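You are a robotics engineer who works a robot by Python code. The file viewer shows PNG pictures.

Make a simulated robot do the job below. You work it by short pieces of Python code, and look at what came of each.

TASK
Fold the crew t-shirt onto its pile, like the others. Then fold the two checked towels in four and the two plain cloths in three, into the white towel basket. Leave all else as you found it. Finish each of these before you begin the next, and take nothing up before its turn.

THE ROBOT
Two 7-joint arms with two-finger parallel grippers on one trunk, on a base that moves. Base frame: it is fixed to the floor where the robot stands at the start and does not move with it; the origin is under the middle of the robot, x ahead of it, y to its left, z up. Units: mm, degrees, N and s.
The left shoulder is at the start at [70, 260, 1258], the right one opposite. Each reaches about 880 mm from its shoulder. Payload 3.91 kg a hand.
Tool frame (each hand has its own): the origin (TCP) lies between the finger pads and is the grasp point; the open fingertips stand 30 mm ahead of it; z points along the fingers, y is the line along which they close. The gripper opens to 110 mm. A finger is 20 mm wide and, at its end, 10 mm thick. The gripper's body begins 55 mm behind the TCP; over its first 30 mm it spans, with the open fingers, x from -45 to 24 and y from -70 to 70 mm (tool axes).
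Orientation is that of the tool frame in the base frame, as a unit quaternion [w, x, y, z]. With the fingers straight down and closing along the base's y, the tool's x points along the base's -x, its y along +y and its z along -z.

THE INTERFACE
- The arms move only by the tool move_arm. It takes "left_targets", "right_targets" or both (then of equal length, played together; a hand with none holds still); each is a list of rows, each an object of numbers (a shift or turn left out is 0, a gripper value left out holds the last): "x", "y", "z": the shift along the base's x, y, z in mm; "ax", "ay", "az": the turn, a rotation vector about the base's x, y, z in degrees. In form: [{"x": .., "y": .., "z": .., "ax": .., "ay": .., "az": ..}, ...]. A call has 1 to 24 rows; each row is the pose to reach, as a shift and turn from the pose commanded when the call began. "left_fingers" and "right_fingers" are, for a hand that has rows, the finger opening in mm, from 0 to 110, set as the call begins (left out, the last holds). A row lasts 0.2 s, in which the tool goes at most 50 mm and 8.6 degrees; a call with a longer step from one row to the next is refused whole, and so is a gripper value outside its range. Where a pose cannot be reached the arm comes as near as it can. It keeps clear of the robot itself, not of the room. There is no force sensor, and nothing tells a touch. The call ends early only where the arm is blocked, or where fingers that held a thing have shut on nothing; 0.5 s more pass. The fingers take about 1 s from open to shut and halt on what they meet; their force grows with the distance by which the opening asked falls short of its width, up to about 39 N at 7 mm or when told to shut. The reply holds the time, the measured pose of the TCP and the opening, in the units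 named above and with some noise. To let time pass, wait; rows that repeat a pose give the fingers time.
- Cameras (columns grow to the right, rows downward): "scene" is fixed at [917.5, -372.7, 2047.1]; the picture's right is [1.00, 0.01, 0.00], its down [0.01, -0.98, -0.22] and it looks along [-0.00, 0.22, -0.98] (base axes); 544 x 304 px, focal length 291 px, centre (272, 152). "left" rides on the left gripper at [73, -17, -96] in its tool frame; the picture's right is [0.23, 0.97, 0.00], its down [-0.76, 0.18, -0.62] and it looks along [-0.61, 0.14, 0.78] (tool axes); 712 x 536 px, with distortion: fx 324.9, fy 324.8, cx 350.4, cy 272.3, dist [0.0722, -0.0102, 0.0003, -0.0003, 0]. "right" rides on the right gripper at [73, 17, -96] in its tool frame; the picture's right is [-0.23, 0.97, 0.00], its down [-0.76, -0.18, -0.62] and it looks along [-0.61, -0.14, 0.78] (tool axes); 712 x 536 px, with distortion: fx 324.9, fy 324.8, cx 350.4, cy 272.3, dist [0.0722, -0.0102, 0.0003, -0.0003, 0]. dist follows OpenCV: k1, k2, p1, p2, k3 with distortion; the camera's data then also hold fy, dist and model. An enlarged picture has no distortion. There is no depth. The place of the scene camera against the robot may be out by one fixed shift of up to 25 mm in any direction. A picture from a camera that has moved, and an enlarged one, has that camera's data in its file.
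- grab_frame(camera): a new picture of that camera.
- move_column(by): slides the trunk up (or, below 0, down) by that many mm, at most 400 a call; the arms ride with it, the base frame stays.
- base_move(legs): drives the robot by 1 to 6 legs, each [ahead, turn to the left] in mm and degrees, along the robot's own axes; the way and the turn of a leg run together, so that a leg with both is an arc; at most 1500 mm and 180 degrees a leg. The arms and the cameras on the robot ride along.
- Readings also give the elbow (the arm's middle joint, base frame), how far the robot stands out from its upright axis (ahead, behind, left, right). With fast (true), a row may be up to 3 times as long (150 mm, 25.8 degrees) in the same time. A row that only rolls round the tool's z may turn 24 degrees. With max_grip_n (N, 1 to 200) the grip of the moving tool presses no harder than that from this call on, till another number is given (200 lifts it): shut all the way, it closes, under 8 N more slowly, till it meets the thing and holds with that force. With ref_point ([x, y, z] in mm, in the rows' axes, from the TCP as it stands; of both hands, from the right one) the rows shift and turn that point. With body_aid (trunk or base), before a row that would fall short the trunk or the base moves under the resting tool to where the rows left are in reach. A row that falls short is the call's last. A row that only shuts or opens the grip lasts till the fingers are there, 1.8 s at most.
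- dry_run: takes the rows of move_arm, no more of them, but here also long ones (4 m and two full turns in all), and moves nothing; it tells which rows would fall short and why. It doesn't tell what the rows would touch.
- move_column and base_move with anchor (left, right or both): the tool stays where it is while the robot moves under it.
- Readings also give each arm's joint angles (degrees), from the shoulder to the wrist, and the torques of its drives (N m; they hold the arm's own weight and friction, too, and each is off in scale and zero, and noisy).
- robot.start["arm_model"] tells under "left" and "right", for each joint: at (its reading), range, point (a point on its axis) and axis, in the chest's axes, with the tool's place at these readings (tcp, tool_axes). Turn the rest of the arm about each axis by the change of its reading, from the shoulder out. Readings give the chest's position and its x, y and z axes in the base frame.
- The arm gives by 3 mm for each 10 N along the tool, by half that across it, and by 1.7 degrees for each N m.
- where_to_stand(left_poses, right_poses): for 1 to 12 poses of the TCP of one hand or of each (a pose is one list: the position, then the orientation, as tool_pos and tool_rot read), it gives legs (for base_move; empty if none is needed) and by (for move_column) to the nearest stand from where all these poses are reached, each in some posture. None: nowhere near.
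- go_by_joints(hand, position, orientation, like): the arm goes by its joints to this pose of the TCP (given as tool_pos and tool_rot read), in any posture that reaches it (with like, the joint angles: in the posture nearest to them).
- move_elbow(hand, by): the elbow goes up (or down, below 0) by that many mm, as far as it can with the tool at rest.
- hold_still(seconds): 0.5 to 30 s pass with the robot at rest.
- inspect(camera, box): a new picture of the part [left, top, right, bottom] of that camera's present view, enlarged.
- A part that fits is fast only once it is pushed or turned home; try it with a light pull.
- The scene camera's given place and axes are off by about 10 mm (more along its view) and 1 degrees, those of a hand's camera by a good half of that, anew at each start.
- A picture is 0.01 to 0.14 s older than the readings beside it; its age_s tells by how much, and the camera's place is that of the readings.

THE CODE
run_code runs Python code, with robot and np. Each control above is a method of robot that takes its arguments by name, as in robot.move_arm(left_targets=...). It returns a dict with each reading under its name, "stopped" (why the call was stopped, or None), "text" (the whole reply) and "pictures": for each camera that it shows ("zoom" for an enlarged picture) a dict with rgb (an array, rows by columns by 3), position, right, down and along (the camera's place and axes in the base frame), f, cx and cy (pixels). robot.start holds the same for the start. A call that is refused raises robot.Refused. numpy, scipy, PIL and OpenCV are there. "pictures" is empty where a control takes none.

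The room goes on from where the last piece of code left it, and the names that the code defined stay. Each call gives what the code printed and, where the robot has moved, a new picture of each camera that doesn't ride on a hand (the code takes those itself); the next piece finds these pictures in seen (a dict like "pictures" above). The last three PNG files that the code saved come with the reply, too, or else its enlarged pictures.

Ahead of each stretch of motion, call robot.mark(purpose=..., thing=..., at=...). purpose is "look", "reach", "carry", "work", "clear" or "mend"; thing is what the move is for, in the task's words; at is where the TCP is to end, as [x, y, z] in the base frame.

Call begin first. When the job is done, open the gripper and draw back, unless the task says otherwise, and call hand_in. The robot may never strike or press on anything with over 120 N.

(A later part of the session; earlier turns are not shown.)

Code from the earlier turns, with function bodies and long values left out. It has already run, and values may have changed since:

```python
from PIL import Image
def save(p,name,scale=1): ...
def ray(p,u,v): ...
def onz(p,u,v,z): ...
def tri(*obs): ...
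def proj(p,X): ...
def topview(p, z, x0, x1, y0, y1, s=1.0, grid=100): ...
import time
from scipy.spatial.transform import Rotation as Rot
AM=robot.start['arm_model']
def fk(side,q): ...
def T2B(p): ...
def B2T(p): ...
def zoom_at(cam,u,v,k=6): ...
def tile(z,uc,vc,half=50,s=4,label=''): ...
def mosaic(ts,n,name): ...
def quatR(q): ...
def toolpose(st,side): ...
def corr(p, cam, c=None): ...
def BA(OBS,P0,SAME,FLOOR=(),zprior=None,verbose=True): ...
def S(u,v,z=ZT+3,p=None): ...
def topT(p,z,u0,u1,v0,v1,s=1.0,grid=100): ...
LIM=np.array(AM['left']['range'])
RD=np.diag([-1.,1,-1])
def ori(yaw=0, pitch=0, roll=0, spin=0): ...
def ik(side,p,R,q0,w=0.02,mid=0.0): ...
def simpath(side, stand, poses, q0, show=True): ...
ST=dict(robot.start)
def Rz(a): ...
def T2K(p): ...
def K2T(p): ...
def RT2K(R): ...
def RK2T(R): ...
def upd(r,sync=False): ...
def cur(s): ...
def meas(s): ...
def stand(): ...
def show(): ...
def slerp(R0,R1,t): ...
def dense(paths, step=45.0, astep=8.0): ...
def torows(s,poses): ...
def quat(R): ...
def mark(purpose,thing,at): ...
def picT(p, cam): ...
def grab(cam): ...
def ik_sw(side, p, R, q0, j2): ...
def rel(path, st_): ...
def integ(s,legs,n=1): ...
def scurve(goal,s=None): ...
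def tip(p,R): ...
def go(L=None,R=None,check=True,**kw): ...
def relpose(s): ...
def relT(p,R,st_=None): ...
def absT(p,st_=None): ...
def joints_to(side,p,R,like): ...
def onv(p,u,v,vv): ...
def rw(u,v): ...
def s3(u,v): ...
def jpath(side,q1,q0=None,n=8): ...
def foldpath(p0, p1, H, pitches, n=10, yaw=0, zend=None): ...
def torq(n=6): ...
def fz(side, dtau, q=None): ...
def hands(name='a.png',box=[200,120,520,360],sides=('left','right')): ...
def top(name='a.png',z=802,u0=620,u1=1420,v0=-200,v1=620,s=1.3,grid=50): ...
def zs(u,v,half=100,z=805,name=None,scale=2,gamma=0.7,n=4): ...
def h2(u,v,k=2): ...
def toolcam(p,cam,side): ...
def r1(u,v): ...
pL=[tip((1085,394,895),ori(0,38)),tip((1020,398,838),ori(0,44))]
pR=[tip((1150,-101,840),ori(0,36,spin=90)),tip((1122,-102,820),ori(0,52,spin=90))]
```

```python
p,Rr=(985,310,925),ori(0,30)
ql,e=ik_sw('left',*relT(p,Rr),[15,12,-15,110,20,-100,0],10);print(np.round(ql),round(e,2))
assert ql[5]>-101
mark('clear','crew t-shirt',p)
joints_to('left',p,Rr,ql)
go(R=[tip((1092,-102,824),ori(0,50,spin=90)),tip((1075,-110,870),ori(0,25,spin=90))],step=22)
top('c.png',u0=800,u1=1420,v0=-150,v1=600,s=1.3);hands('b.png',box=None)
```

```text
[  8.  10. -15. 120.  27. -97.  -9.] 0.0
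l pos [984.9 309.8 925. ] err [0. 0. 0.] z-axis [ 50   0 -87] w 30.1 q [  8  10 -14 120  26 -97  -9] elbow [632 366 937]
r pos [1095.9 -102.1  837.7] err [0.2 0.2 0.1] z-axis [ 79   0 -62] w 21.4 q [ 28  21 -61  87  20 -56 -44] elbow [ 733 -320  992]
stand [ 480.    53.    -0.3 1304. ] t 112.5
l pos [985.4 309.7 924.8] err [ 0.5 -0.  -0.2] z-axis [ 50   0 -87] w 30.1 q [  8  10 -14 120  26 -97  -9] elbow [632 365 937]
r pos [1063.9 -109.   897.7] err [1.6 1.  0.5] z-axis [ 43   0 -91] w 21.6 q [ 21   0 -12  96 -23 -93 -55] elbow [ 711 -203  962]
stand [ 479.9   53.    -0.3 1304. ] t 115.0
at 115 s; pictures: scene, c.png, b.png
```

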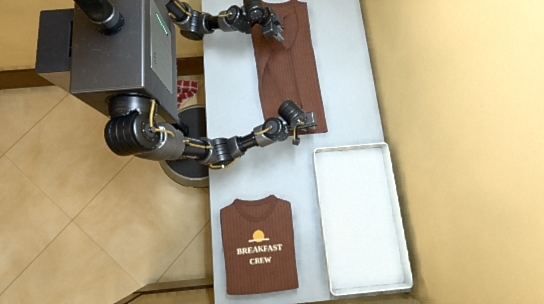

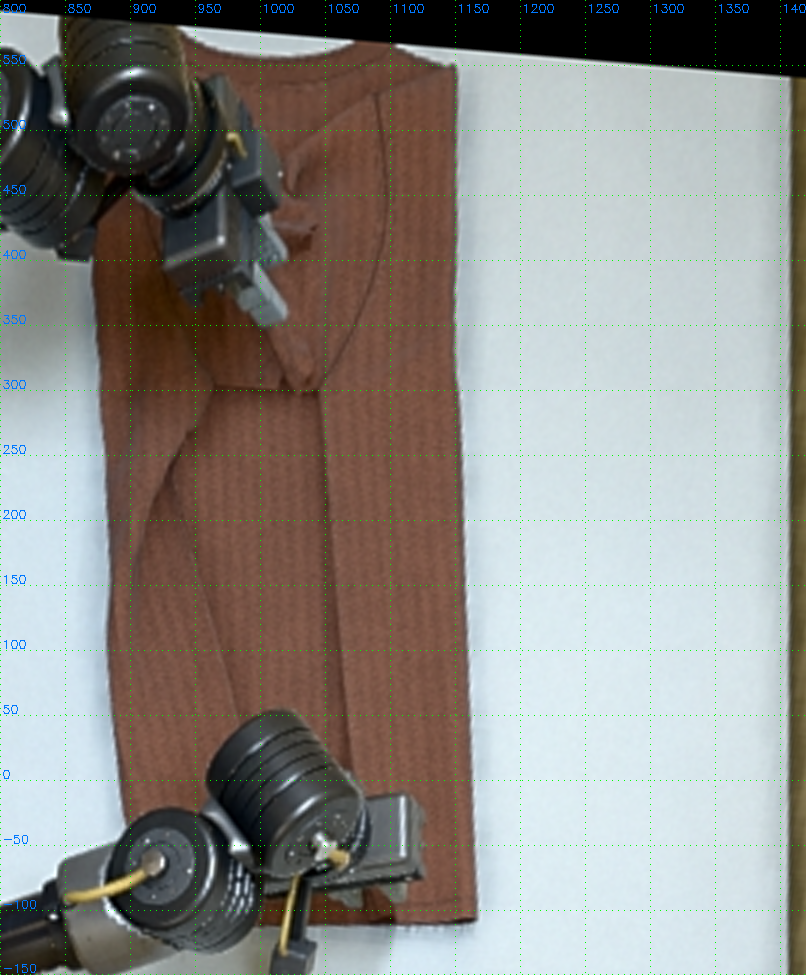

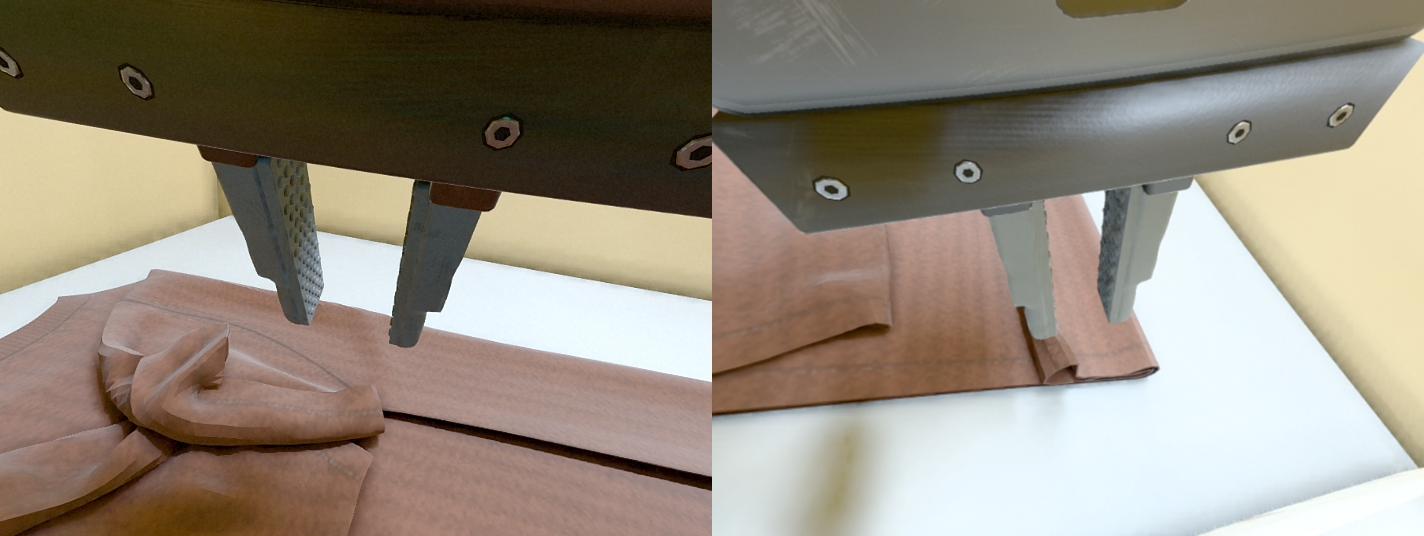

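```python
Lb=grab('left');Sb=robot.inspect(camera='scene',box=[240,5,330,56])['pictures']['zoom']
zl=robot.inspect(camera='left',box=[300,40,660,290])['pictures']['zoom']
Image.fromarray((255*(np.rot90(zl['rgb'],2)/255.)**0.7).astype('uint8')).resize((1424,1072),Image.LANCZOS).save('a.png')
save(Sb,'b.png',2)
def ikmin(side,p,R,q0,it=60,lam=0.02):
    q=np.array(q0,float)
    for _ in range(it):
        pp,RRr,pts=fk(side,q)
        e=np.concatenate([(p-pp)/1000,0.3*Rot.from_matrix(R@RRr.T).as_rotvec()])
        if np.linalg.norm(e)<2e-4: break
        J=jac(side,q)
        dq=J.T@np.linalg.solve(J@J.T+lam**2*np.eye(6),e)
        dq*=min(1,0.15/np.abs(dq).max())
        q=np.clip(q+np.degrees(dq),LIM[:,0],LIM[:,1])
    pp,RRr,_=fk(side,q)
    return q,np.linalg.norm(p-pp),np.degrees(Rot.from_matrix(R@RRr.T).magnitude())
def jac(side,q):
    m=AM[side]; R=np.eye(3); t=np.zeros(3); P_=[];A_=[]
    for i in range(7):
        p=np.array(m['point'][i]); a=np.array(m['axis'][i]); a=a/np.linalg.norm(a)
        P_.append(R@p+t);A_.append(R@a)
        Ri=Rot.from_rotvec(a*np.radians(q[i]-m['at'][i])).as_matrix()
        t=R@(p-Ri@p)+t; R=R@Ri
    tp=R@np.array(m['tcp'])+t
    return np.array([np.concatenate([np.cross(a,tp-p)/1000,0.3*a]) for p,a in zip(P_,A_)]).T
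def sim2(side,st_,poses,q0,step=25,show=1):
    q=np.array(q0,float);p0,R0,_=fk(side,q);prev=(absT(p0,st_),Rz(st_[2])@R0);out=[]
    for p,R in poses:
        p=np.array(p,float);k=int(max(1,np.ceil(np.linalg.norm(p-prev[0])/step),np.ceil(np.degrees(Rot.from_matrix(R@prev[1].T).magnitude())/8)))
        for j in range(1,k+1):
            q,e,ea=ikmin(side,*relT(prev[0]+(p-prev[0])*j/k,slerp(prev[1],R,j/k),st_),q);out.append(q)
            if show==2 or (show and j==k): print(side[0],np.round(prev[0]+(p-prev[0])*j/k).astype(int),'q',np.round(q).astype(int),'err %.0f %.0f'%(e,ea),'elbow',np.round(absT(fk(side,q)[2][3],st_)).astype(int))
        prev=(p,R)
    return out
print('bump 1');sim2('left',(527.2,119.7,0.3,1418),[tip((708,365,818),ori(0,10))],[-42,10,-7,139,-4,-84,16],30,2)
print('right then: [-22 15 -22 124 -14 -88 41] at z 889');sim2('right',(527.2,119.7,0.3,1418),[tip((794,-72,818),ori(0,10))],[-22,10,-17,131,-11,-96,31],30,2)
print('bump 2; seen [3 -5 29 109 -37 -65 9]');sim2('left',(480,53,-0.3,1303),[tip((1085,394,895),ori(0,38)),tip((1020,398,838),ori(0,44)),tip((1008,399,830),ori(0,44))],[32,2,3,91,45,-92,-48],22,2)
print('seen [-8 -9 13 131 55 -91 -70]');sim2('left',(454.5,54.7,-0.8,1418),[tip((1010,398,900),ori(0,15)),tip((920,395,955),ori(0,30)),tip((850,392,965),ori(0,32))],[39,4,10,38,16,-77,-25],30,1);
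```

```text
bump 1
l [709 370 907] q [-41  13  -6 134 -19 -80  33] err 0 0 elbow [ 378  461 1118]
l [706 367 877] q [-30  35 -37 128  11 -76  38] err 0 0 elbow [ 454  580 1128]
l [703 365 848] q [-30  33 -36 122   8 -72  39] err 0 0 elbow [ 451  567 1121]
right then: [-22 15 -22 124 -14 -88 41] at z 889
r [799 -75 905] q [-22  13 -19 126 -13 -91  36] err 0 0 elbow [ 486 -213 1063]
r [794 -74 876] q [-21  16 -23 121 -15 -86  43] err 0 0 elbow [ 495 -235 1065]
r [789 -72 848] q [-18  20 -29 116 -14 -82  49] err 0 0 elbow [ 511 -258 1068]
bump 2; seen [3 -5 29 109 -37 -65 9]
l [1115  396  956] q [ 29   0   5  95  45 -90 -50] err 0 0 elbow [759 315 986]
l [1099  396  943] q [ 25  -3   9  98  44 -88 -53] err 0 0 elbow [741 299 975]
l [1083  395  931] q [ 23  -6  13 101  42 -85 -56] err 0 0 elbow [725 277 967]
l [1067  394  919] q [ 21 -11  19 104  39 -82 -61] err 0 0 elbow [712 247 965]
l [1053  395  907] q [ 21 -17  27 106  35 -80 -65] err 0 0 elbow [706 217 970]
l [1040  396  895] q [ 22 -22  36 107  28 -77 -69] err 0 0 elbow [705 185 981]
l [1026  396  883] q [ 20 -23  44 109   6 -76 -54] err 18 2 elbow [691 184 974]
l [1013  397  871] q [ 16 -23  48 109 -20 -73 -33] err 5 1 elbow [668 185 965]
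l [999 398 860] q [ 14 -23  51 109 -32 -70 -23] err 0 0 elbow [654 187 960]
l [987 399 852] q [ 12 -23  53 110 -37 -69 -20] err 0 0 elbow [646 187 958]
seen [-8 -9 13 131 55 -91 -70]
l [1002  398  929] q [ 16   1  10  90  22 -91 -31] err 0 0 elbow [ 660  321 1062]
l [905 395 981] q [  2 -14  24 120  20 -89 -47] err 0 0 elbow [ 566  234 1049]
l [834 392 990] q [ -3 -23  30 131  32 -90 -69] err 0 0 elbow [ 537  180 1063]
at 115 s; pictures: a.png, b.png
```

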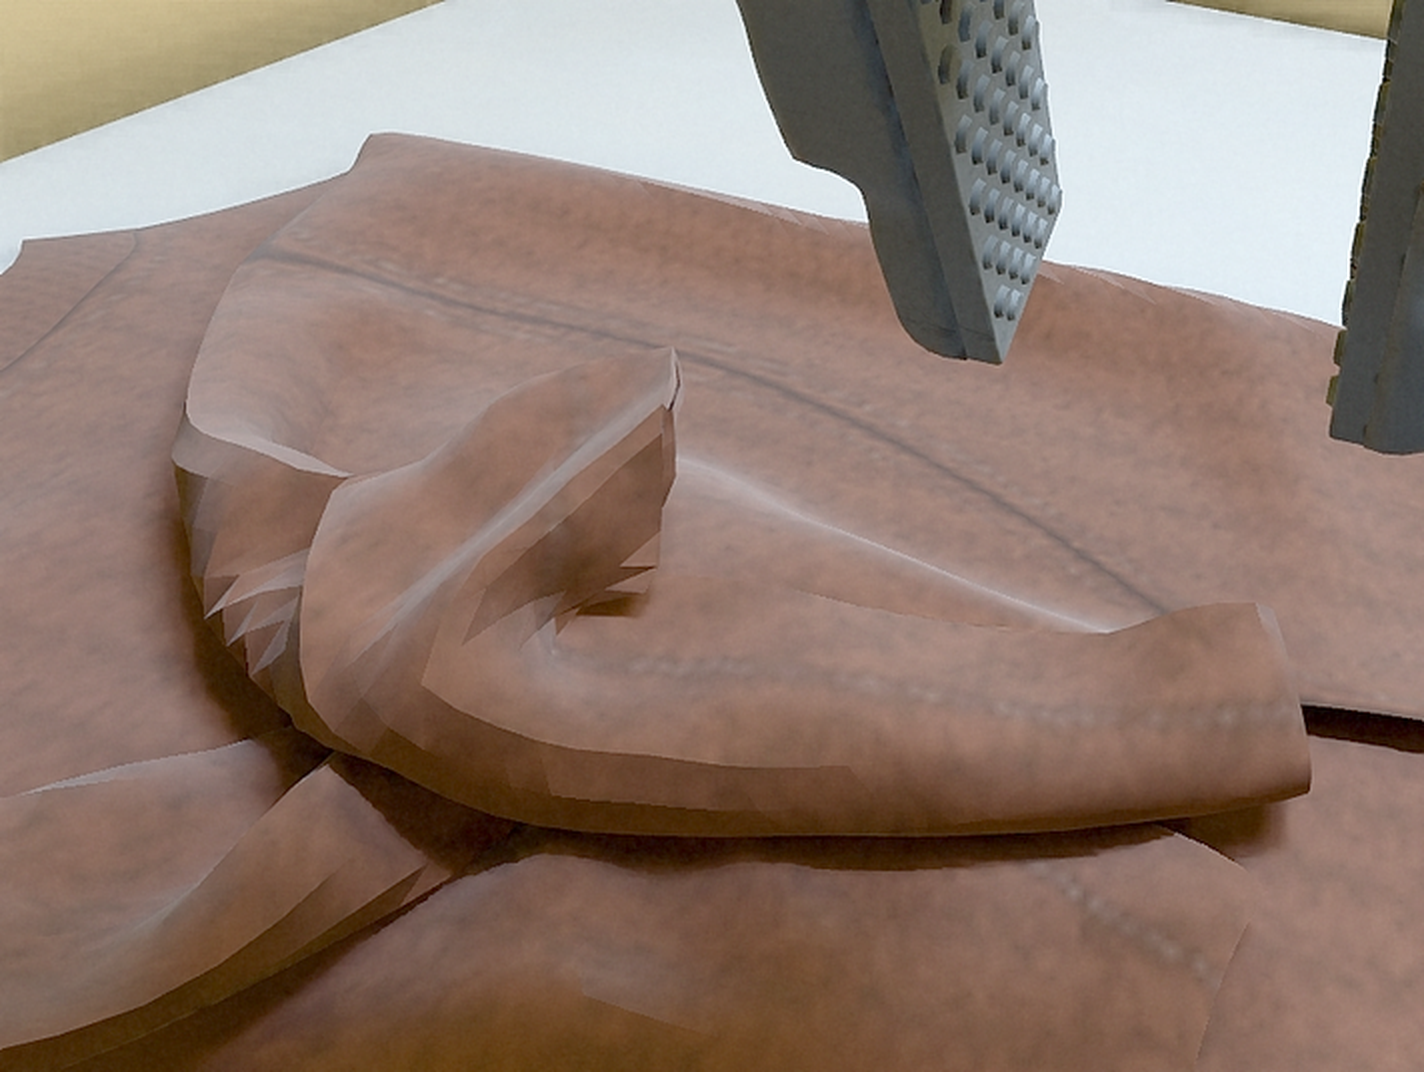

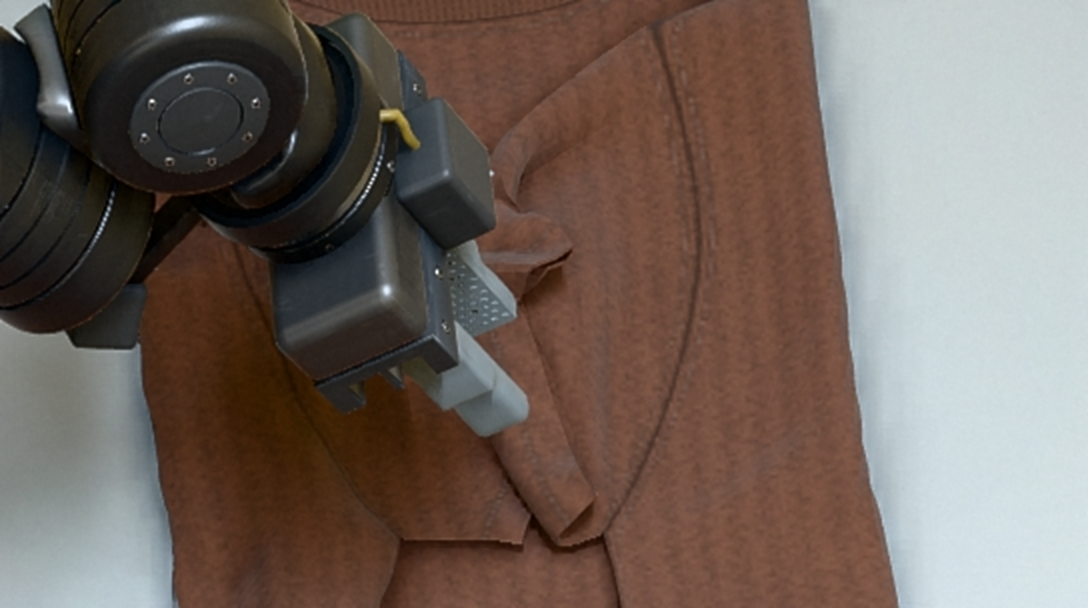

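```python
def rz(z,u,v,W=1424,H=1072):
    h,w=z['rgb'].shape[:2]; return w-1-((u+.5)*w/W-.5),h-1-((v+.5)*h/H-.5)
zlt,sb=picT(zl,'left'),picT(Sb,'scene')
for n,a,b in (('tip',(672,348),(572,250)),('cuff',(1258,603),(595,500)),('cuff low',(1310,792),(562,541)),('sh',(195,400),(497,150))):
    print(n,tri((zlt,*rz(zl,*a)),(sb,*h2(*b))))
def guard(paths,step=45.,astep=8.,verbose=False):
    D=dense(paths,step,astep);st_=stand();msgs=[]
    for s in D:
        q=np.array(ST[s+'_joint angles'],float);qs=[];els=[]
        for p,R in D[s]:
            q,e,ea=ikmin(s,*relT(p,R,st_),q);qs.append(q);els.append(absT(fk(s,q)[2][3],st_))
        qs=np.array(qs);els=np.array(els)
        if els[:,1].max()>470 or els[:,1].min()<-620: msgs.append(f'{s} elbow v {els[:,1].min():.0f}..{els[:,1].max():.0f}')
        if np.any((qs[:,1]<-9)&(qs[:,0]<28)) or qs[:,1].min()<-20: msgs.append(f'{s} J2 {qs[:,1].min():.0f}')
        if np.any((els[:,0]>570)&(els[:,2]<875)&(els[:,2]>700)): msgs.append(f'{s} elbow low {els[:,2].min():.0f}')
        if np.abs(qs[:,4]).max()>83 or np.abs(qs[:,6]).max()>170 or qs[:,5].min()<-114 or np.abs(qs[:,2]).max()>146: msgs.append(f'{s} at a joint limit')
        if verbose or msgs: print(s,'q min',np.round(qs.min(0)),'max',np.round(qs.max(0)),'end',np.round(qs[-1]),'elbow',np.round(els.min(0)),np.round(els.max(0)))
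    return msgs
_go2=go
def go(L=None,R=None,force=False,**kw):
    m=guard({s:v for s,v in (('left',L),('right',R)) if v is not None},kw.get('step',45.),kw.get('astep',8.),kw.get('dry',False))
    if m:
        print('GUARD',m)
        if not force and not kw.get('dry'): raise RuntimeError('guard')
    return _go2(L=L,R=R,**kw)
```

```text
tip (array([1039.4,  390.6,  851.1]), [np.float64(0.15553030682375657), np.float64(0.15553030682358626)])
cuff (array([1040.6,  299.6,  828.3]), [np.float64(1.0419949842426866), np.float64(1.0419949842428315)])
cuff low (array([1026.4,  289.5,  813.8]), [np.float64(1.6983300908368884), np.float64(1.6983300908369914)])
sh (array([1015.5,  445.4,  842.7]), [np.float64(1.9148616240800147), np.float64(1.9148616240801697)])
at 115 s; pictures: none, as the robot has not moved
```

```python
pL=[tip((1075,375,880),ori(0,22)),tip((1082,386,824),ori(0,16)),tip((1010,386,824),ori(0,16)),tip((950,386,826),ori(0,18)),tip((945,360,880),ori(0,26))]
go(L=pL,step=[40,25,18,18,30],dry=True)
```

```text
left q min [   0.    2.   -8.   85.   25. -100.  -30.] max [ 23.   6.   5. 125.  27. -93. -17.] end [   0.    6.   -2.  125.   26. -100.  -22.] elbow [583. 327. 928.] [729. 350. 969.]
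16 rows; every row is in reach
at 115 s; pictures: scene
```

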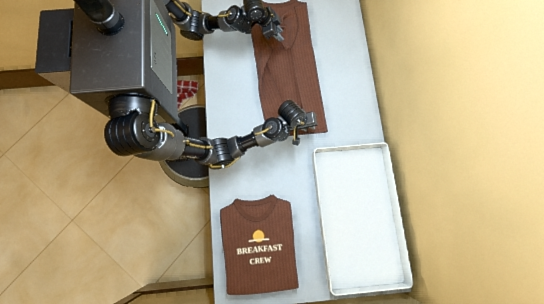

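```python
mark('mend','crew t-shirt',(945,386,855))
go(L=pL,step=[40,25,18,18,30],lf=16)
top('c.png',u0=800,u1=1250,v0=-150,v1=600,s=1.3);hands('b.png',box=None,sides=('left',))
```

```text
l pos [931.7 359.6 907. ] err [-0.2 -0.4  0. ] z-axis [ 44   0 -90] w 16.1 q [   0    5    0  125   26 -100  -22] elbow [582 343 926]
r pos [1063.6 -108.9  897.6] err [1.3 1.1 0.4] z-axis [ 43   0 -91] w 21.6 q [ 21   0 -12  96 -23 -93 -55] elbow [ 712 -202  961]
stand [ 480.    53.    -0.3 1303.2] t 118.7
at 119 s; pictures: scene, c.png, b.png
```

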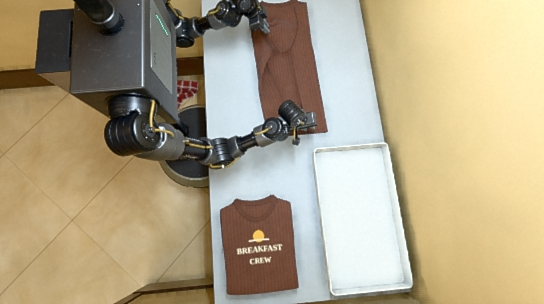

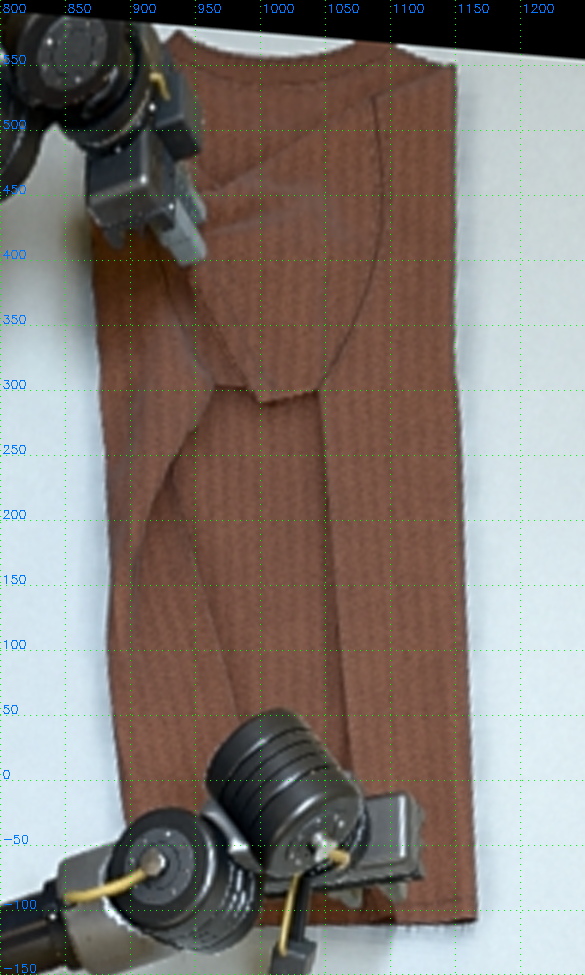

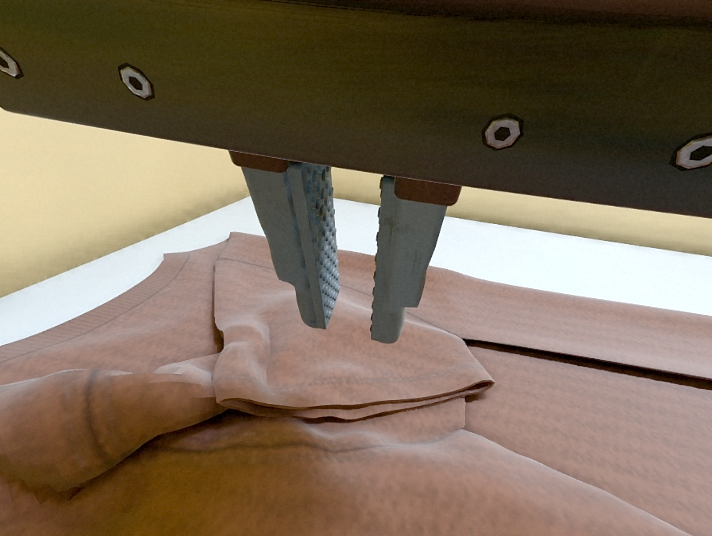

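```python
def Rx(a): return Rot.from_euler('x',a,degrees=True).as_matrix()
def caps(side,q,st_):
    p,R,pts=fk(side,q);sy=-17 if side=='left' else 17
    P_=absT(np.array([pts[1],pts[3],pts[4],pts[5],p-80*R[:,2],p+25*R[:,2],p+R@[73,sy,-96]]),st_)
    return [(P_[0],P_[1],58),(P_[1],P_[2],50),(P_[2],P_[3],55),(P_[3],P_[4],55),(P_[4],P_[5],22),(P_[6],P_[6],25)]
def segd(a,b,c,d):
    t=np.linspace(0,1,9)[:,None];A=a+(b-a)*t;B=c+(d-c)*t
    return np.linalg.norm(A[:,None]-B[None],axis=2).min()
def gap(ql,qr,st_): return min(segd(a,b,c,d)-r1_-r2_ for a,b,r1_ in caps('left',ql,st_) for c,d,r2_ in caps('right',qr,st_))
def seq(keys,ql,qr,n=6,verbose=True):
    # keys: (stand, (pL,RL), (pR,RR)) ; interpolates stands and poses
    prev=None;out=[]
    for k in keys:
        st_=np.array(k[0],float);w=dict(gap=1e9,eL=0,eR=0,vmax=-1e9,vmin=1e9,j2=1e9,j6=1e9)
        for j in ([n] if prev is None else range(1,n+1)):
            t=j/n;pv=k if prev is None else prev
            s_=np.array(pv[0],float)*(1-t)+st_*t
            ql,e1,a1=ikmin('left',*relT(np.array(pv[1][0])*(1-t)+np.array(k[1][0])*t,slerp(pv[1][1],k[1][1],t),s_),ql,it=150 if prev is None else 40)
            qr,e2,a2=ikmin('right',*relT(np.array(pv[2][0])*(1-t)+np.array(k[2][0])*t,slerp(pv[2][1],k[2][1],t),s_),qr,it=150 if prev is None else 40)
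            w['gap']=min(w['gap'],gap(ql,qr,s_));w['eL']=max(w['eL'],e1+5*a1);w['eR']=max(w['eR'],e2+5*a2)
            w['vmax']=max(w['vmax'],absT(fk('left',ql)[2][3],s_)[1]);w['vmin']=min(w['vmin'],absT(fk('right',qr)[2][3],s_)[1]);w['j2']=min(w['j2'],ql[1],qr[1]);w['j6']=min(w['j6'],ql[5],qr[5])
        if verbose: print(np.round(st_).astype(int),'L',np.round(ql).astype(int),'R',np.round(qr).astype(int),{a:int(b) for a,b in w.items()},'ez',int(absT(fk('left',ql)[2][3],st_)[2]),int(absT(fk('right',qr)[2][3],st_)[2]))
        out.append((ql.copy(),qr.copy(),w));prev=k
    return out
def oL(lean,tilt): return Rx(tilt)@ori(0,lean)
def oR(lean,tilt): return Rx(tilt)@ori(0,lean,spin=180)
for A,B in (((580,-20,0,1400),(580,-20,35,1400)),((580,-60,10,1380),(580,-60,35,1380)),((590,-90,20,1350),(590,-90,40,1350))):
  for lL in (15,30):
    print('--',A,B,lL)
    keys=[(A,tip((925,-79,802),oL(lL,0)),tip((1144,-79,802),oR(15,0))),
      (A,tip((925,-160,1025),oL(40,0)),tip((1144,-160,1025),oR(35,15))),
      (A,tip((925,-5,1045),oL(40,0)),tip((1144,-5,1045),oR(40,10))),
      (B,tip((925,-5,1045),oL(40,0)),tip((1144,-5,1045),oR(40,10))),
      (B,tip((920,275,822),oL(15,-20)),tip((1139,275,822),oR(25,0))),
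      (B,tip((900,300,806),oL(10,0)),tip((1128,300,806),oR(25,0)))]
    seq(keys,[25,5,-35,80,-20,-70,70],[40,-5,-10,50,-25,-75,-130])
```

```text
-- (580, -20, 0, 1400) (580, -20, 35, 1400) 15
[ 580  -20    0 1400] L [ 16   0 -69  86 -11 -86  80] R [  26   -1  -36   63  -19  -72 -127] {'gap': 36, 'eL': 0, 'eR': 0, 'vmax': 211, 'vmin': -254, 'j2': -1, 'j6': -86} ez 1038 1072
[ 580  -20    0 1400] L [  37  -13  -91  105   -7 -115   97] R [  13  -20   14  114  -41  -91 -151] {'gap': -74, 'eL': 25, 'eR': 0, 'vmax': 209, 'vmin': -278, 'j2': -20, 'j6': -115} ez 1108 1058
[ 580  -20    0 1400] L [  39    9  -93  134   -2 -115   94] R [ 30   1 -43 104 -32 -91 -99] {'gap': -41, 'eL': 83, 'eR': 0, 'vmax': 266, 'vmin': -271, 'j2': -13, 'j6': -115} ez 1106 1083
[ 580  -20   35 1400] L [  34  -10  -92  116   -3 -104   67] R [   3   21  -11  135  -21 -101 -105] {'gap': 59, 'eL': 50, 'eR': 0, 'vmax': 285, 'vmin': -274, 'j2': -9, 'j6': -115} ez 1095 1047
[ 580  -20   35 1400] L [  6 -23  13  86 -13 -91 -30] R [ 42  -3 -56  45 -22 -70 -74] {'gap': 64, 'eL': 25, 'eR': 0, 'vmax': 299, 'vmin': -245, 'j2': -23, 'j6': -100} ez 1054 1133
[ 580  -20   35 1400] L [  4  -4 -22  89  -2 -85 -11] R [ 45 -11 -59  29 -17 -62 -77] {'gap': 57, 'eL': 0, 'eR': 0, 'vmax': 235, 'vmin': 3, 'j2': -21, 'j6': -89} ez 1026 1153
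-- (580, -20, 0, 1400) (580, -20, 35, 1400) 30
[ 580  -20    0 1400] L [  29    2 -102   87   13  -85   89] R [  26   -1  -36   63  -19  -72 -127] {'gap': 71, 'eL': 0, 'eR': 0, 'vmax': 221, 'vmin': -254, 'j2': -1, 'j6': -85} ez 1066 1072
[ 580  -20    0 1400] L [  43  -13  -99  105   10 -115   90] R [  13  -20   14  114  -41  -91 -151] {'gap': -74, 'eL': 26, 'eR': 0, 'vmax': 211, 'vmin': -278, 'j2': -20, 'j6': -115} ez 1130 1058
[ 580  -20    0 1400] L [  43    8  -97  134    3 -115   94] R [ 30   1 -43 104 -32 -91 -99] {'gap': -41, 'eL': 83, 'eR': 0, 'vmax': 265, 'vmin': -271, 'j2': -13, 'j6': -115} ez 1118 1083
[ 580  -20   35 1400] L [  36  -10  -95  116    2 -104   65] R [   3   21  -11  135  -21 -101 -105] {'gap': 58, 'eL': 50, 'eR': 0, 'vmax': 288, 'vmin': -274, 'j2': -9, 'j6': -115} ez 1101 1047
[ 580  -20   35 1400] L [  6 -23  12  87  -8 -91 -34] R [ 42  -3 -56  45 -22 -70 -74] {'gap': 64, 'eL': 23, 'eR': 0, 'vmax': 304, 'vmin': -245, 'j2': -23, 'j6': -100} ez 1054 1133
[ 580  -20   35 1400] L [  4  -4 -23  89   2 -85 -15] R [ 45 -11 -59  29 -17 -62 -77] {'gap': 57, 'eL': 0, 'eR': 0, 'vmax': 232, 'vmin': 3, 'j2': -21, 'j6': -89} ez 1026 1153
-- (580, -60, 10, 1380) (580, -60, 35, 1380) 15
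[ 580  -60   10 1380] L [ 15  -1 -67  89 -18 -88  75] R [  21    3  -29   75  -21  -80 -121] {'gap': 51, 'eL': 0, 'eR': 0, 'vmax': 190, 'vmin': -279, 'j2': -1, 'j6': -87} ez 1018 1037
[ 580  -60   10 1380] L [  33  -14  -88  110  -14 -115   92] R [  10  -17   13  124  -29  -96 -154] {'gap': -55, 'eL': 18, 'eR': 0, 'vmax': 190, 'vmin': -296, 'j2': -17, 'j6': -115} ez 1080 1027
[ 580  -60   10 1380] L [  36    8  -85  135   -5 -115   81] R [  27    1  -34  110  -40 -100  -94] {'gap': -23, 'eL': 48, 'eR': 0, 'vmax': 270, 'vmin': -265, 'j2': -11, 'j6': -115} ez 1073 1054
[ 580  -60   35 1380] L [  32   -6  -85  122   -4 -106   60] R [   9   13  -10  133  -30 -107 -103] {'gap': 59, 'eL': 24, 'eR': 0, 'vmax': 271, 'vmin': -254, 'j2': -5, 'j6': -115} ez 1064 1019
[ 580  -60   35 1380] L [ 10 -22  11  88  10 -96 -50] R [ 49 -10 -57  31 -23 -65 -73] {'gap': 64, 'eL': 8, 'eR': 0, 'vmax': 263, 'vmin': -226, 'j2': -23, 'j6': -105} ez 1038 1150
[ 580  -60   35 1380] L [  6  -5 -19  91  16 -89 -32] R [ 50 -21 -48  10   0 -56 -97] {'gap': 50, 'eL': 0, 'eR': 7, 'vmax': 195, 'vmin': 16, 'j2': -21, 'j6': -94} ez 1009 1175
-- (580, -60, 10, 1380) (580, -60, 35, 1380) 30
[ 580  -60   10 1380] L [  30    2 -102   91    8  -84   85] R [  21    3  -29   75  -21  -80 -121] {'gap': 84, 'eL': 0, 'eR': 0, 'vmax': 225, 'vmin': -279, 'j2': 2, 'j6': -84} ez 1049 1037
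[ 580  -60   10 1380] L [  42  -14  -98  110    7 -115   85] R [  10  -17   13  124  -29  -96 -154] {'gap': -55, 'eL': 16, 'eR': 0, 'vmax': 216, 'vmin': -296, 'j2': -17, 'j6': -115} ez 1108 1027
[ 580  -60   10 1380] L [  43    8  -94  135    5 -115   82] R [  27    1  -34  110  -40 -100  -94] {'gap': -22, 'eL': 48, 'eR': 0, 'vmax': 276, 'vmin': -265, 'j2': -11, 'j6': -115} ez 1102 1054
[ 580  -60   35 1380] L [  37   -6  -92  122    8 -106   57] R [   9   13  -10  133  -30 -107 -103] {'gap': 59, 'eL': 24, 'eR': 0, 'vmax': 282, 'vmin': -254, 'j2': -5, 'j6': -115} ez 1082 1019
[ 580  -60   35 1380] L [ 10 -22   9  87  19 -96 -57] R [ 49 -10 -57  31 -23 -65 -73] {'gap': 64, 'eL': 0, 'eR': 0, 'vmax': 283, 'vmin': -226, 'j2': -22, 'j6': -105} ez 1038 1150
[ 580  -60   35 1380] L [  7  -6 -21  90  26 -89 -40] R [ 50 -21 -48  10   0 -56 -97] {'gap': 50, 'eL': 0, 'eR': 7, 'vmax': 194, 'vmin': 16, 'j2': -21, 'j6': -94} ez 1010 1175
-- (590, -90, 20, 1350) (590, -90, 40, 1350) 15
[ 590  -90   20 1350] L [ 13  -4 -64  93 -25 -92  70] R [  14    5  -19   89  -24  -89 -118] {'gap': 58, 'eL': 0, 'eR': 0, 'vmax': 158, 'vmin': -291, 'j2': -4, 'j6': -91} ez 987 991
[ 590  -90   20 1350] L [  29  -17  -85  114  -21 -115   85] R [   8  -13   13  135  -18 -103 -155] {'gap': -29, 'eL': 26, 'eR': 0, 'vmax': 158, 'vmin': -297, 'j2': -16, 'j6': -115} ez 1041 986
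[ 590  -90   20 1350] L [  30    4  -75  137   -8 -115   66] R [  22   -3  -21  119  -46 -110  -96] {'gap': -7, 'eL': 43, 'eR': 0, 'vmax': 238, 'vmin': -236, 'j2': -13, 'j6': -115} ez 1023 1012
[ 590  -90   40 1350] L [  26   -7  -77  126   -6 -108   48] R [  10    4   -1  137  -37 -115 -105] {'gap': 59, 'eL': 20, 'eR': 2, 'vmax': 235, 'vmin': -217, 'j2': -7, 'j6': -115} ez 1020 984
[ 590  -90   40 1350] L [  14  -21    6   87   17 -101  -55] R [ 49  -6 -53  40 -33 -73 -64] {'gap': 64, 'eL': 0, 'eR': 0, 'vmax': 197, 'vmin': -189, 'j2': -21, 'j6': -113} ez 1012 1119
[ 590  -90   40 1350] L [ 10  -6 -21  91  20 -94 -39] R [ 53 -14 -55  22 -23 -63 -71] {'gap': 57, 'eL': 0, 'eR': 0, 'vmax': 176, 'vmin': 0, 'j2': -18, 'j6': -99} ez 986 1146
-- (590, -90, 20, 1350) (590, -90, 40, 1350) 30
[ 590  -90   20 1350] L [ 30   2 -99  97   0 -85  82] R [  14    5  -19   89  -24  -89 -118] {'gap': 85, 'eL': 0, 'eR': 0, 'vmax': 223, 'vmin': -291, 'j2': 1, 'j6': -89} ez 1020 991
[ 590  -90   20 1350] L [  38  -16  -95  114    0 -115   79] R [   8  -13   13  135  -18 -103 -155] {'gap': -29, 'eL': 21, 'eR': 0, 'vmax': 214, 'vmin': -297, 'j2': -16, 'j6': -115} ez 1068 986
[ 590  -90   20 1350] L [  39    5  -86  137    4 -115   67] R [  22   -3  -21  119  -46 -110  -96] {'gap': -7, 'eL': 43, 'eR': 0, 'vmax': 263, 'vmin': -236, 'j2': -13, 'j6': -115} ez 1056 1012
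[ 590  -90   40 1350] L [  34   -6  -86  126    8 -108   46] R [  10    4   -1  137  -37 -115 -105] {'gap': 59, 'eL': 21, 'eR': 2, 'vmax': 262, 'vmin': -217, 'j2': -6, 'j6': -115} ez 1042 984
[ 590  -90   40 1350] L [  15  -19    1   85   33 -101  -65] R [ 49  -6 -53  40 -33 -73 -64] {'gap': 64, 'eL': 0, 'eR': 0, 'vmax': 234, 'vmin': -189, 'j2': -19, 'j6': -113} ez 1012 1119
[ 590  -90   40 1350] L [ 12  -6 -25  90  36 -94 -50] R [ 53 -14 -55  22 -23 -63 -71] {'gap': 57, 'eL': 0, 'eR': 0, 'vmax': 181, 'vmin': 0, 'j2': -17, 'j6': -99} ez 988 1146
at 119 s; pictures: none, as the robot has not moved
```

```python
for A,B in (((420,-290,48,1380),(590,-50,45,1380)),((470,-250,40,1380),(590,-40,45,1380)),((480,-280,50,1400),(590,-30,50,1400))):
  for lL,lR in ((25,15),):
    print('--',A,B,lL,lR)
    keys=[(A,tip((925,-79,802),oL(lL,0)),tip((1144,-79,802),oR(lR,0))),
      (A,tip((925,-160,1025),oL(35,20)),tip((1144,-160,1025),oR(25,35))),
      (A,tip((925,-5,1040),oL(35,20)),tip((1144,-5,1040),oR(20,35))),
      (A,tip((922,150,925),oL(30,10)),tip((1141,150,925),oR(25,20))),
      (B,tip((922,150,925),oL(30,10)),tip((1141,150,925),oR(25,20))),
      (B,tip((920,275,822),oL(20,-12)),tip((1139,275,822),oR(20,-5))),
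      (B,tip((900,300,806),oL(15,0)),tip((1128,300,806),oR(15,0)))]
    seq(keys,[35,-5,-50,60,-20,-60,50],[30,5,-10,60,-5,-75,-160])
```

```text
-- (420, -290, 48, 1380) (590, -50, 45, 1380) 25 15
[ 420 -290   48 1380] L [ 38 -23 -63  32 -21 -44  39] R [  34    8   -1   48   10  -71 -145] {'gap': 87, 'eL': 45, 'eR': 0, 'vmax': -16, 'vmin': -273, 'j2': -23, 'j6': -71} ez 1123 1086
[ 420 -290   48 1380] L [ 41 -23 -76  76 -18 -89  45] R [  37  -14   61  108  -13  -95 -172] {'gap': -65, 'eL': 50, 'eR': 0, 'vmax': -13, 'vmin': -311, 'j2': -23, 'j6': -95} ez 1131 1089
[ 420 -290   48 1380] L [ 41 -14 -56  83 -26 -85  33] R [  36   -8   31   91   -7  -87 -148] {'gap': -52, 'eL': 9, 'eR': 0, 'vmax': 39, 'vmin': -211, 'j2': -23, 'j6': -93} ez 1117 1089
[ 420 -290   48 1380] L [ 43  -9 -39  57 -31 -60  22] R [  55   -3   -7   27   10  -51 -129] {'gap': 61, 'eL': 0, 'eR': 0, 'vmax': 86, 'vmin': -226, 'j2': -12, 'j6': -82} ez 1125 1187
[ 590  -50   45 1380] L [ 21   3 -67 109 -26 -91  48] R [   8   15  -26  112   28  -86 -130] {'gap': 63, 'eL': 0, 'eR': 0, 'vmax': 277, 'vmin': -186, 'j2': -6, 'j6': -90} ez 1029 1018
[ 590  -50   45 1380] L [  9 -17   1  83 -50 -83   8] R [  35   -3  -38   53   21  -83 -123] {'gap': 71, 'eL': 0, 'eR': 0, 'vmax': 253, 'vmin': -163, 'j2': -16, 'j6': -89} ez 1027 1083
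[ 590  -50   45 1380] L [ 11  -5 -21  85 -38 -81  14] R [  35   -7  -28   47   17  -76 -123] {'gap': 74, 'eL': 0, 'eR': 0, 'vmax': 224, 'vmin': 11, 'j2': -14, 'j6': -82} ez 1015 1089
-- (470, -250, 40, 1380) (590, -40, 45, 1380) 25 15
[ 470 -250   40 1380] L [ 28 -10 -64  65 -20 -61  47] R [  28    4  -10   59   12  -76 -144] {'gap': 64, 'eL': 0, 'eR': 0, 'vmax': 42, 'vmin': -287, 'j2': -9, 'j6': -75} ez 1060 1062
[ 470 -250   40 1380] L [  38  -19  -78   91  -17 -102   52] R [  35  -23   60  114  -19  -98 -172] {'gap': -94, 'eL': 0, 'eR': 6, 'vmax': 43, 'vmin': -318, 'j2': -23, 'j6': -101} ez 1108 1095
[ 470 -250   40 1380] L [ 34  -6 -58 103 -21 -98  34] R [  31  -15   26   98  -18  -90 -139] {'gap': -71, 'eL': 0, 'eR': 0, 'vmax': 85, 'vmin': -203, 'j2': -22, 'j6': -101} ez 1077 1077
[ 470 -250   40 1380] L [ 25  -2 -27  86 -28 -76  15] R [  46   -6  -21   45    4  -61 -117] {'gap': 72, 'eL': 0, 'eR': 0, 'vmax': 92, 'vmin': -239, 'j2': -9, 'j6': -94} ez 1049 1141
[ 590  -40   45 1380] L [ 23   3 -73 109 -14 -91  42] R [   5   14  -19  113    9  -86 -118] {'gap': 83, 'eL': 0, 'eR': 0, 'vmax': 295, 'vmin': -186, 'j2': -1, 'j6': -91} ez 1033 1014
[ 590  -40   45 1380] L [  7 -19  -1  85 -38 -84  -3] R [  34    0  -38   58    7  -86 -109] {'gap': 88, 'eL': 0, 'eR': 0, 'vmax': 268, 'vmin': -166, 'j2': -18, 'j6': -89} ez 1027 1078
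[ 590  -40   45 1380] L [  9  -6 -22  87 -28 -82   5] R [  34   -4  -30   52    4  -79 -111] {'gap': 91, 'eL': 0, 'eR': 0, 'vmax': 218, 'vmin': 2, 'j2': -16, 'j6': -84} ez 1013 1081
-- (480, -280, 50, 1400) (590, -30, 50, 1400) 25 15
[ 480 -280   50 1400] L [ 30 -17 -68  51 -21 -51  41] R [  22    8   -3   64   13  -76 -142] {'gap': 70, 'eL': 0, 'eR': 0, 'vmax': -2, 'vmin': -295, 'j2': -16, 'j6': -75} ez 1099 1064
[ 480 -280   50 1400] L [ 37 -21 -83  87 -16 -94  48] R [  46  -23   87  118  -37  -97 -172] {'gap': -89, 'eL': 0, 'eR': 3, 'vmax': 4, 'vmin': -327, 'j2': -23, 'j6': -97} ez 1129 1148
[ 480 -280   50 1400] L [ 34 -10 -61  95 -23 -89  32] R [  30  -13   41  102  -41  -89 -123] {'gap': -90, 'eL': 0, 'eR': 3, 'vmax': 52, 'vmin': -195, 'j2': -23, 'j6': -96} ez 1104 1087
[ 480 -280   50 1400] L [ 34  -5 -37  70 -32 -65  20] R [  42    5  -24   53   -6  -64 -100] {'gap': 93, 'eL': 0, 'eR': 0, 'vmax': 81, 'vmin': -263, 'j2': -8, 'j6': -84} ez 1100 1137
[ 590  -30   50 1400] L [ 25   0 -79 103 -12 -86  42] R [  -2   14   -6  115  -13  -83 -102] {'gap': 98, 'eL': 0, 'eR': 0, 'vmax': 295, 'vmin': -204, 'j2': -4, 'j6': -86} ez 1058 1031
[ 590  -30   50 1400] L [ 11 -14 -13  75 -46 -75  13] R [ 30   7 -34  63 -10 -86 -94] {'gap': 96, 'eL': 0, 'eR': 0, 'vmax': 272, 'vmin': -169, 'j2': -13, 'j6': -88} ez 1046 1084
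[ 590  -30   50 1400] L [ 14  -5 -32  78 -33 -75  16] R [ 30   4 -28  58 -11 -79 -95] {'gap': 98, 'eL': 0, 'eR': 0, 'vmax': 248, 'vmin': -1, 'j2': -11, 'j6': -84} ez 1041 1085
at 119 s; pictures: none, as the robot has not moved
```

```python
import math
def rodr(a,th):
    c=math.cos(th);s=math.sin(th);C=1-c;x,y,z=a
    return np.array([[c+x*x*C,x*y*C-z*s,x*z*C+y*s],[y*x*C+z*s,c+y*y*C,y*z*C-x*s],[z*x*C-y*s,z*y*C+x*s,c+z*z*C]])
AMx={s:dict(P=np.array(AM[s]['point']),A=[tuple(np.array(a)/np.linalg.norm(a)) for a in AM[s]['axis']],at=np.array(AM[s]['at']),tcp=np.array(AM[s]['tcp']),TA=Rot.from_matrix(np.array(AM[s]['tool_axes']).T).as_matrix()) for s in AM}
def fkj(side,q):
    m=AMx[side];R=np.eye(3);t=np.zeros(3);P_=np.empty((7,3));A_=np.empty((7,3));d=np.radians(np.asarray(q)-m['at'])
    for i in range(7):
        p=m['P'][i];P_[i]=R@p+t;A_[i]=R@m['A'][i]
        R=R@rodr(m['A'][i],d[i]);t=P_[i]-R@p
    return R@m['tcp']+t,R@m['TA'],P_,A_
def fk(side,q): return fkj(side,q)[:3]
def rlog(R):
    w=np.array([R[2,1]-R[1,2],R[0,2]-R[2,0],R[1,0]-R[0,1]])/2;s=math.sqrt(w@w);c=(R[0,0]+R[1,1]+R[2,2]-1)/2
    if s<1e-6: return w if c>0 else Rot.from_matrix(R).as_rotvec()
    return w*math.atan2(s,c)/s
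def slerp(R0,R1,t):
    w=rlog(R1@R0.T);n=math.sqrt(w@w)
    return R0 if n<1e-9 else rodr(w/n,n*t)@R0
def Rz(a): return rodr((0,0,1),math.radians(a))
def Ry(a): return rodr((0,1,0),math.radians(a))
def Rx(a): return rodr((1,0,0),math.radians(a))
def ori(yaw=0,pitch=0,roll=0,spin=0): return Rz(yaw)@Ry(-pitch)@Rx(roll)@Rz(spin)@RD
I6=np.eye(6)
def ikmin(side,p,R,q0,it=60,lam=0.02):
    q=np.array(q0,float)
    for k in range(it+1):
        pp,RRr,P_,A_=fkj(side,q);w=rlog(R@RRr.T)
        e=np.concatenate([(p-pp)/1000,0.3*w])
        if e@e<2e-7 or k==it: break
        D=(pp-P_)/1000
        J=np.array([A_[:,1]*D[:,2]-A_[:,2]*D[:,1],A_[:,2]*D[:,0]-A_[:,0]*D[:,2],A_[:,0]*D[:,1]-A_[:,1]*D[:,0],.3*A_[:,0],.3*A_[:,1],.3*A_[:,2]])
        dq=J.T@np.linalg.solve(J@J.T+lam**2*I6,e)
        dq*=min(1,0.15/np.abs(dq).max())
        q=np.clip(q+np.degrees(dq),LIM[:,0],LIM[:,1])
    return q,float(np.linalg.norm(p-pp)),math.degrees(math.sqrt(w@w))
TT=np.linspace(0,1,7)[:,None]
def spheres(side,q):
    p,R,pts=fk(side,q);sy=-17 if side=='left' else 17;b=p-80*R[:,2]
    S_=[pts[1]+(pts[3]-pts[1])*TT[2:],pts[3]+(pts[4]-pts[3])*TT[1::2],[pts[4],pts[5],(pts[5]+b)/2,b+25*R[:,1],b-25*R[:,1],p-25*R[:,2],p+20*R[:,2],p+R@[73,sy,-96]]]
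    return np.vstack(S_)
RAD=np.array([52,52,55,58,60,52,45,48,55,55,48,40,40,22,14,25.])
def trunkgap(S_):
    # trunk box and column, in chest axes
    d1=np.linalg.norm(np.maximum(np.abs(S_-[0,0,-50])-[140,150,165],0),axis=1)-RAD
    d2=np.linalg.norm(np.maximum(np.abs(S_-[-150,0,-500])-[100,105,600],0),axis=1)-RAD
    return min(d1.min(),d2.min())
def camgap(S_): return np.min(np.linalg.norm(S_[5:9]-S_[15],axis=1)-RAD[5:9])-25
def roomgap(W,towels=True):
    g=[(650-W[:,1]-RAD).min(),(W[:,1]+805-RAD).min(),(1408-W[:,0]-RAD).min()]
    def box(c,h,sl=slice(None)): return (np.linalg.norm(np.maximum(np.abs(W[sl]-c)-h,0),axis=1)-RAD[sl]).min()
    g.append(box([1025,-75,780],[385,710,20],slice(0,11)))
    g.append(box([645,605,1272],[450,50,10]));g.append(box([545,-760,1266],[455,50,10]))
    for c,h in OBST: g.append(box(c,h))
    return min(g)
OBST=[([845,600,1150],[165,50,135]),([560,-755,1165],[370,50,110]),([1234,-470,835],[155,280,35])]
def evalq(ql,qr,st_):
    a,b=spheres('left',ql),spheres('right',qr)
    return dict(gap=(np.linalg.norm(a[:,None]-b[None],axis=2)-RAD[:,None]-RAD[None]).min(),trunk=min(trunkgap(a),trunkgap(b)),cam=min(camgap(a),camgap(b)),
      room=min(roomgap(absT(a,st_)),roomgap(absT(b,st_))),lim=min(np.minimum(ql-LIM[:,0],LIM[:,1]-ql).min(),np.minimum(qr-LIM[:,0],LIM[:,1]-qr).min()),j4=min(ql[3],qr[3]))
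for n,(s,q) in dict(ok1=('left',[-23,-9,11,113,28,-84,-41]),ok2=('right',[35,-12,-8,36,6,-101,7]),ok3=('right',[25,-1,-28,96,12,-103,15]),bad1=('left',[47.7,-3.7,18.8,61.6,-45,-113.1,32.1]),bad2=('right',[0,-12,10,132,72,-38,-49]),ok4=('left',[-8,-9,13,131,55,-91,-70]),ok5=('left',[0,5,0,125,26,-100,-22]),ok6=('left',[50,-2,17,57,-43,-111,32])).items():
    S_=spheres(s,q);print(n,round(trunkgap(S_)),round(camgap(S_)))
def seq(keys,ql,qr,n=5,verbose=True):
    prev=None;out=[];cost=0
    for k in keys:
        st_=np.array(k[0],float);w=dict(gap=1e9,trunk=1e9,cam=1e9,room=1e9,lim=1e9,j4=1e9);err=0;jump=0
        for j in ([n] if prev is None else range(1,n+1)):
            t=j/n;pv=k if prev is None else prev
            s_=np.array(pv[0],float)*(1-t)+st_*t;q0=np.concatenate([ql,qr])
            ql,e1,a1=ikmin('left',*relT(np.array(pv[1][0])*(1-t)+np.array(k[1][0])*t,slerp(pv[1][1],k[1][1],t),s_),ql,it=60 if prev is None else 14)
            qr,e2,a2=ikmin('right',*relT(np.array(pv[2][0])*(1-t)+np.array(k[2][0])*t,slerp(pv[2][1],k[2][1],t),s_),qr,it=60 if prev is None else 14)
            ev=evalq(ql,qr,s_);w={a:min(w[a],ev[a]) for a in w};err=max(err,e1+5*a1,e2+5*a2)
            if prev is not None: jump=max(jump,np.abs(np.concatenate([ql,qr])-q0).max())
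        cost+=3*max(0,err-1)+max(0,50-w['gap'])+2*max(0,TRK-w['trunk'])+2*max(0,CMG-w['cam'])+max(0,35-w['room'])+4*max(0,8-w['lim'])+2*max(0,30-w['j4'])+0.7*max(0,jump-14)
        if verbose: print(np.round(st_).astype(int),'L',np.round(ql).astype(int),'R',np.round(qr).astype(int),{a:int(b) for a,b in w.items()},'err',int(err),'jump',int(jump))
        out.append((ql.copy(),qr.copy()));prev=k
    return cost,out
TRK,CMG=25,5
t0=time.time();seq(keys,[35,-5,-50,60,-20,-60,50],[30,5,-10,60,-5,-75,-160]);print(time.time()-t0)
import os;print(os.cpu_count())
```

```text
ok1 23 29
ok2 31 4
ok3 50 5
bad1 57 5
bad2 14 82
ok4 28 38
ok5 69 1
ok6 62 7
[ 480 -280   50 1400] L [ 30 -17 -68  51 -21 -51  41] R [  22    8   -3   64   13  -76 -142] {'gap': 79, 'trunk': -3, 'cam': 75, 'room': 54, 'lim': 6, 'j4': 50} err 0 jump 0
[ 480 -280   50 1400] L [ 37 -21 -83  87 -16 -94  48] R [  40  -23   79  119  -24  -97 -172] {'gap': -85, 'trunk': -8, 'cam': 37, 'room': 56, 'lim': 0, 'j4': 63} err 26 jump 31
[ 480 -280   50 1400] L [ 34 -10 -61  95 -23 -89  32] R [  28  -13   37  103  -28  -89 -132] {'gap': -68, 'trunk': 0, 'cam': 31, 'room': 160, 'lim': 0, 'j4': 89} err 0 jump 10
[ 480 -280   50 1400] L [ 33  -5 -37  70 -32 -65  19] R [  41    3  -21   53    0  -64 -108] {'gap': 89, 'trunk': 29, 'cam': 35, 'room': 210, 'lim': 15, 'j4': 53} err 0 jump 16
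[ 590  -30   50 1400] L [ 25   0 -79 103 -12 -86  42] R [  -2   14   -8  115   -3  -83 -110] {'gap': 97, 'trunk': 38, 'cam': 41, 'room': 168, 'lim': 18, 'j4': 71} err 0 jump 18
[ 590  -30   50 1400] L [ 11 -14 -13  75 -46 -75  13] R [  29    6  -34   64   -1  -86 -101] {'gap': 104, 'trunk': -4, 'cam': 38, 'room': 125, 'lim': 9, 'j4': 63} err 0 jump 15
[ 590  -30   50 1400] L [ 14  -5 -32  78 -33 -75  16] R [  29    3  -27   59   -3  -79 -103] {'gap': 107, 'trunk': 2, 'cam': 39, 'room': 117, 'lim': 11, 'j4': 58} err 0 jump 3
0.04955649375915527
2
at 119 s; pictures: none, as the robot has not moved
```

```python
def optimise(f,x0,lo,hi,T=40,seed=0):
    rng=np.random.default_rng(seed);x=np.array(x0,float);lo=np.array(lo,float);hi=np.array(hi,float);c=f(x);t0=time.time();n=0
    while time.time()-t0<T:
        m=rng.random(len(x))<rng.choice([0.1,0.25,0.5]);
        if not m.any(): continue
        y=np.clip(x+m*rng.normal(size=len(x))*(hi-lo)*rng.choice([0.03,0.08,0.2]),lo,hi);cy=f(y);n+=1
        if cy<c: x,c=y,cy
    print('evals',n,'cost',round(c,1));return x
def basecost(st_):
    h=math.radians(st_[2]);return 2*max(0,st_[0]-50*math.cos(h)+105*abs(math.sin(h))-612)
def Skeys(x):
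    A=x[0:4];B=np.r_[x[4:7],x[3]];a=x[7:]
    return [(A,tip((925,-79,802),oL(a[0],0)),tip((1144,-79,802),oR(a[1],0))),
      (A,tip((925,-160,1025),oL(a[2],a[3])),tip((1144,-160,1025),oR(a[4],a[5]))),
      (A,tip((925,-5,1040),oL(a[6],a[7])),tip((1144,-5,1040),oR(a[8],a[9]))),
      (A,tip((922,150,925),oL(a[10],a[11])),tip((1141,150,925),oR(a[12],a[13]))),
      (B,tip((922,150,925),oL(a[10],a[11])),tip((1141,150,925),oR(a[12],a[13]))),
      (B,tip((920,275,822),oL(a[14],a[15])),tip((1139,275,822),oR(a[16],a[17]))),
      (B,tip((900,300,806),oL(a[18],0)),tip((1128,300,806),oR(a[19],0)))]
def fS(x,verbose=False):
    ql=[35,-2,-60,70,x[27],-60,50];qr=[30,5,-15,60,x[28],-75,-140]
    c,o=seq(Skeys(x),ql,qr,verbose=verbose);a=x[7:27]
    c+=basecost(x[0:3])+basecost(x[4:7])+0.15*(abs(a[0])+abs(a[1])+abs(a[18])+abs(a[19]))+0.4*(a[15]+a[17]+60)
    c+=0.1*sum(abs(a[i]-a[0]) for i in (2,6,10,14))+0.1*sum(abs(a[i]-a[1]) for i in (4,8,12,16))
    return (c,o) if verbose else c
x0=[500,-200,30,1400,590,-20,35, 25,15, 40,10,40,10, 40,10,35,15, 30,10,25,15, 20,-5,20,-5, 15,15, -20,0]
lo=[400,-330,0,1250,480,-150,10, 0,0]+[0,-30,0,-30]*3+[0,-30,0,-30]+[0,0,-60,-60]
hi=[600,40,60,1425,600,60,60, 30,30]+[55,45,55,45]*3+[40,10,40,10]+[28,28,60,60]
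xS=optimise(fS,x0,lo,hi,T=100);print(np.round(xS));fS(xS,True);
```

```text
evals 3272 cost 15.8
[ 562. -157.   32. 1415.  578.   60.   42.   30.   28.   38.  -22.   27.
    4.   30.    4.   28.    6.   31.   14.   28.    9.   32.  -30.   29.
  -21.    0.    0.  -19.  -16.]
[ 562 -157   32 1415] L [ 24   1 -91  81   6 -65  57] R [  16   16  -43   79   13  -72 -120] {'gap': 75, 'trunk': 43, 'cam': 71, 'room': 50, 'lim': 23, 'j4': 79} err 0 jump 0
[ 562 -157   32 1415] L [ 16  -3 -74 114  -1 -81  56] R [   9   20  -17  124   11 -106 -138] {'gap': 75, 'trunk': 25, 'cam': 56, 'room': 60, 'lim': 9, 'j4': 89} err 0 jump 11
[ 562 -157   32 1415] L [  18   -1  -59  121   -8 -106   35] R [  27   11  -35  107    5 -106 -119] {'gap': 71, 'trunk': 26, 'cam': 14, 'room': 163, 'lim': 8, 'j4': 107} err 0 jump 5
[ 562 -157   32 1415] L [ 21  22 -61 111  -9 -81  39] R [  37   -4  -47   64    6  -78 -107] {'gap': 75, 'trunk': 42, 'cam': 18, 'room': 199, 'lim': 13, 'j4': 63} err 0 jump 11
[ 578   60   42 1415] L [ 33  -7 -99  97  -1 -92  58] R [   2   24  -25  114    9  -88 -115] {'gap': 78, 'trunk': 25, 'cam': 45, 'room': 115, 'lim': 16, 'j4': 77} err 0 jump 13
[ 578   60   42 1415] L [ 14   7 -41  79 -48 -33  57] R [  34    5  -57   55    4  -91 -102] {'gap': 88, 'trunk': 45, 'cam': 54, 'room': 74, 'lim': 20, 'j4': 54} err 0 jump 17
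[ 578   60   42 1415] L [ 28  -8 -47  59 -72 -74  75] R [  27   -2   -7   56  -10  -83 -120] {'gap': 87, 'trunk': 25, 'cam': 65, 'room': 79, 'lim': 12, 'j4': 55} err 0 jump 10
at 119 s; pictures: none, as the robot has not moved
```

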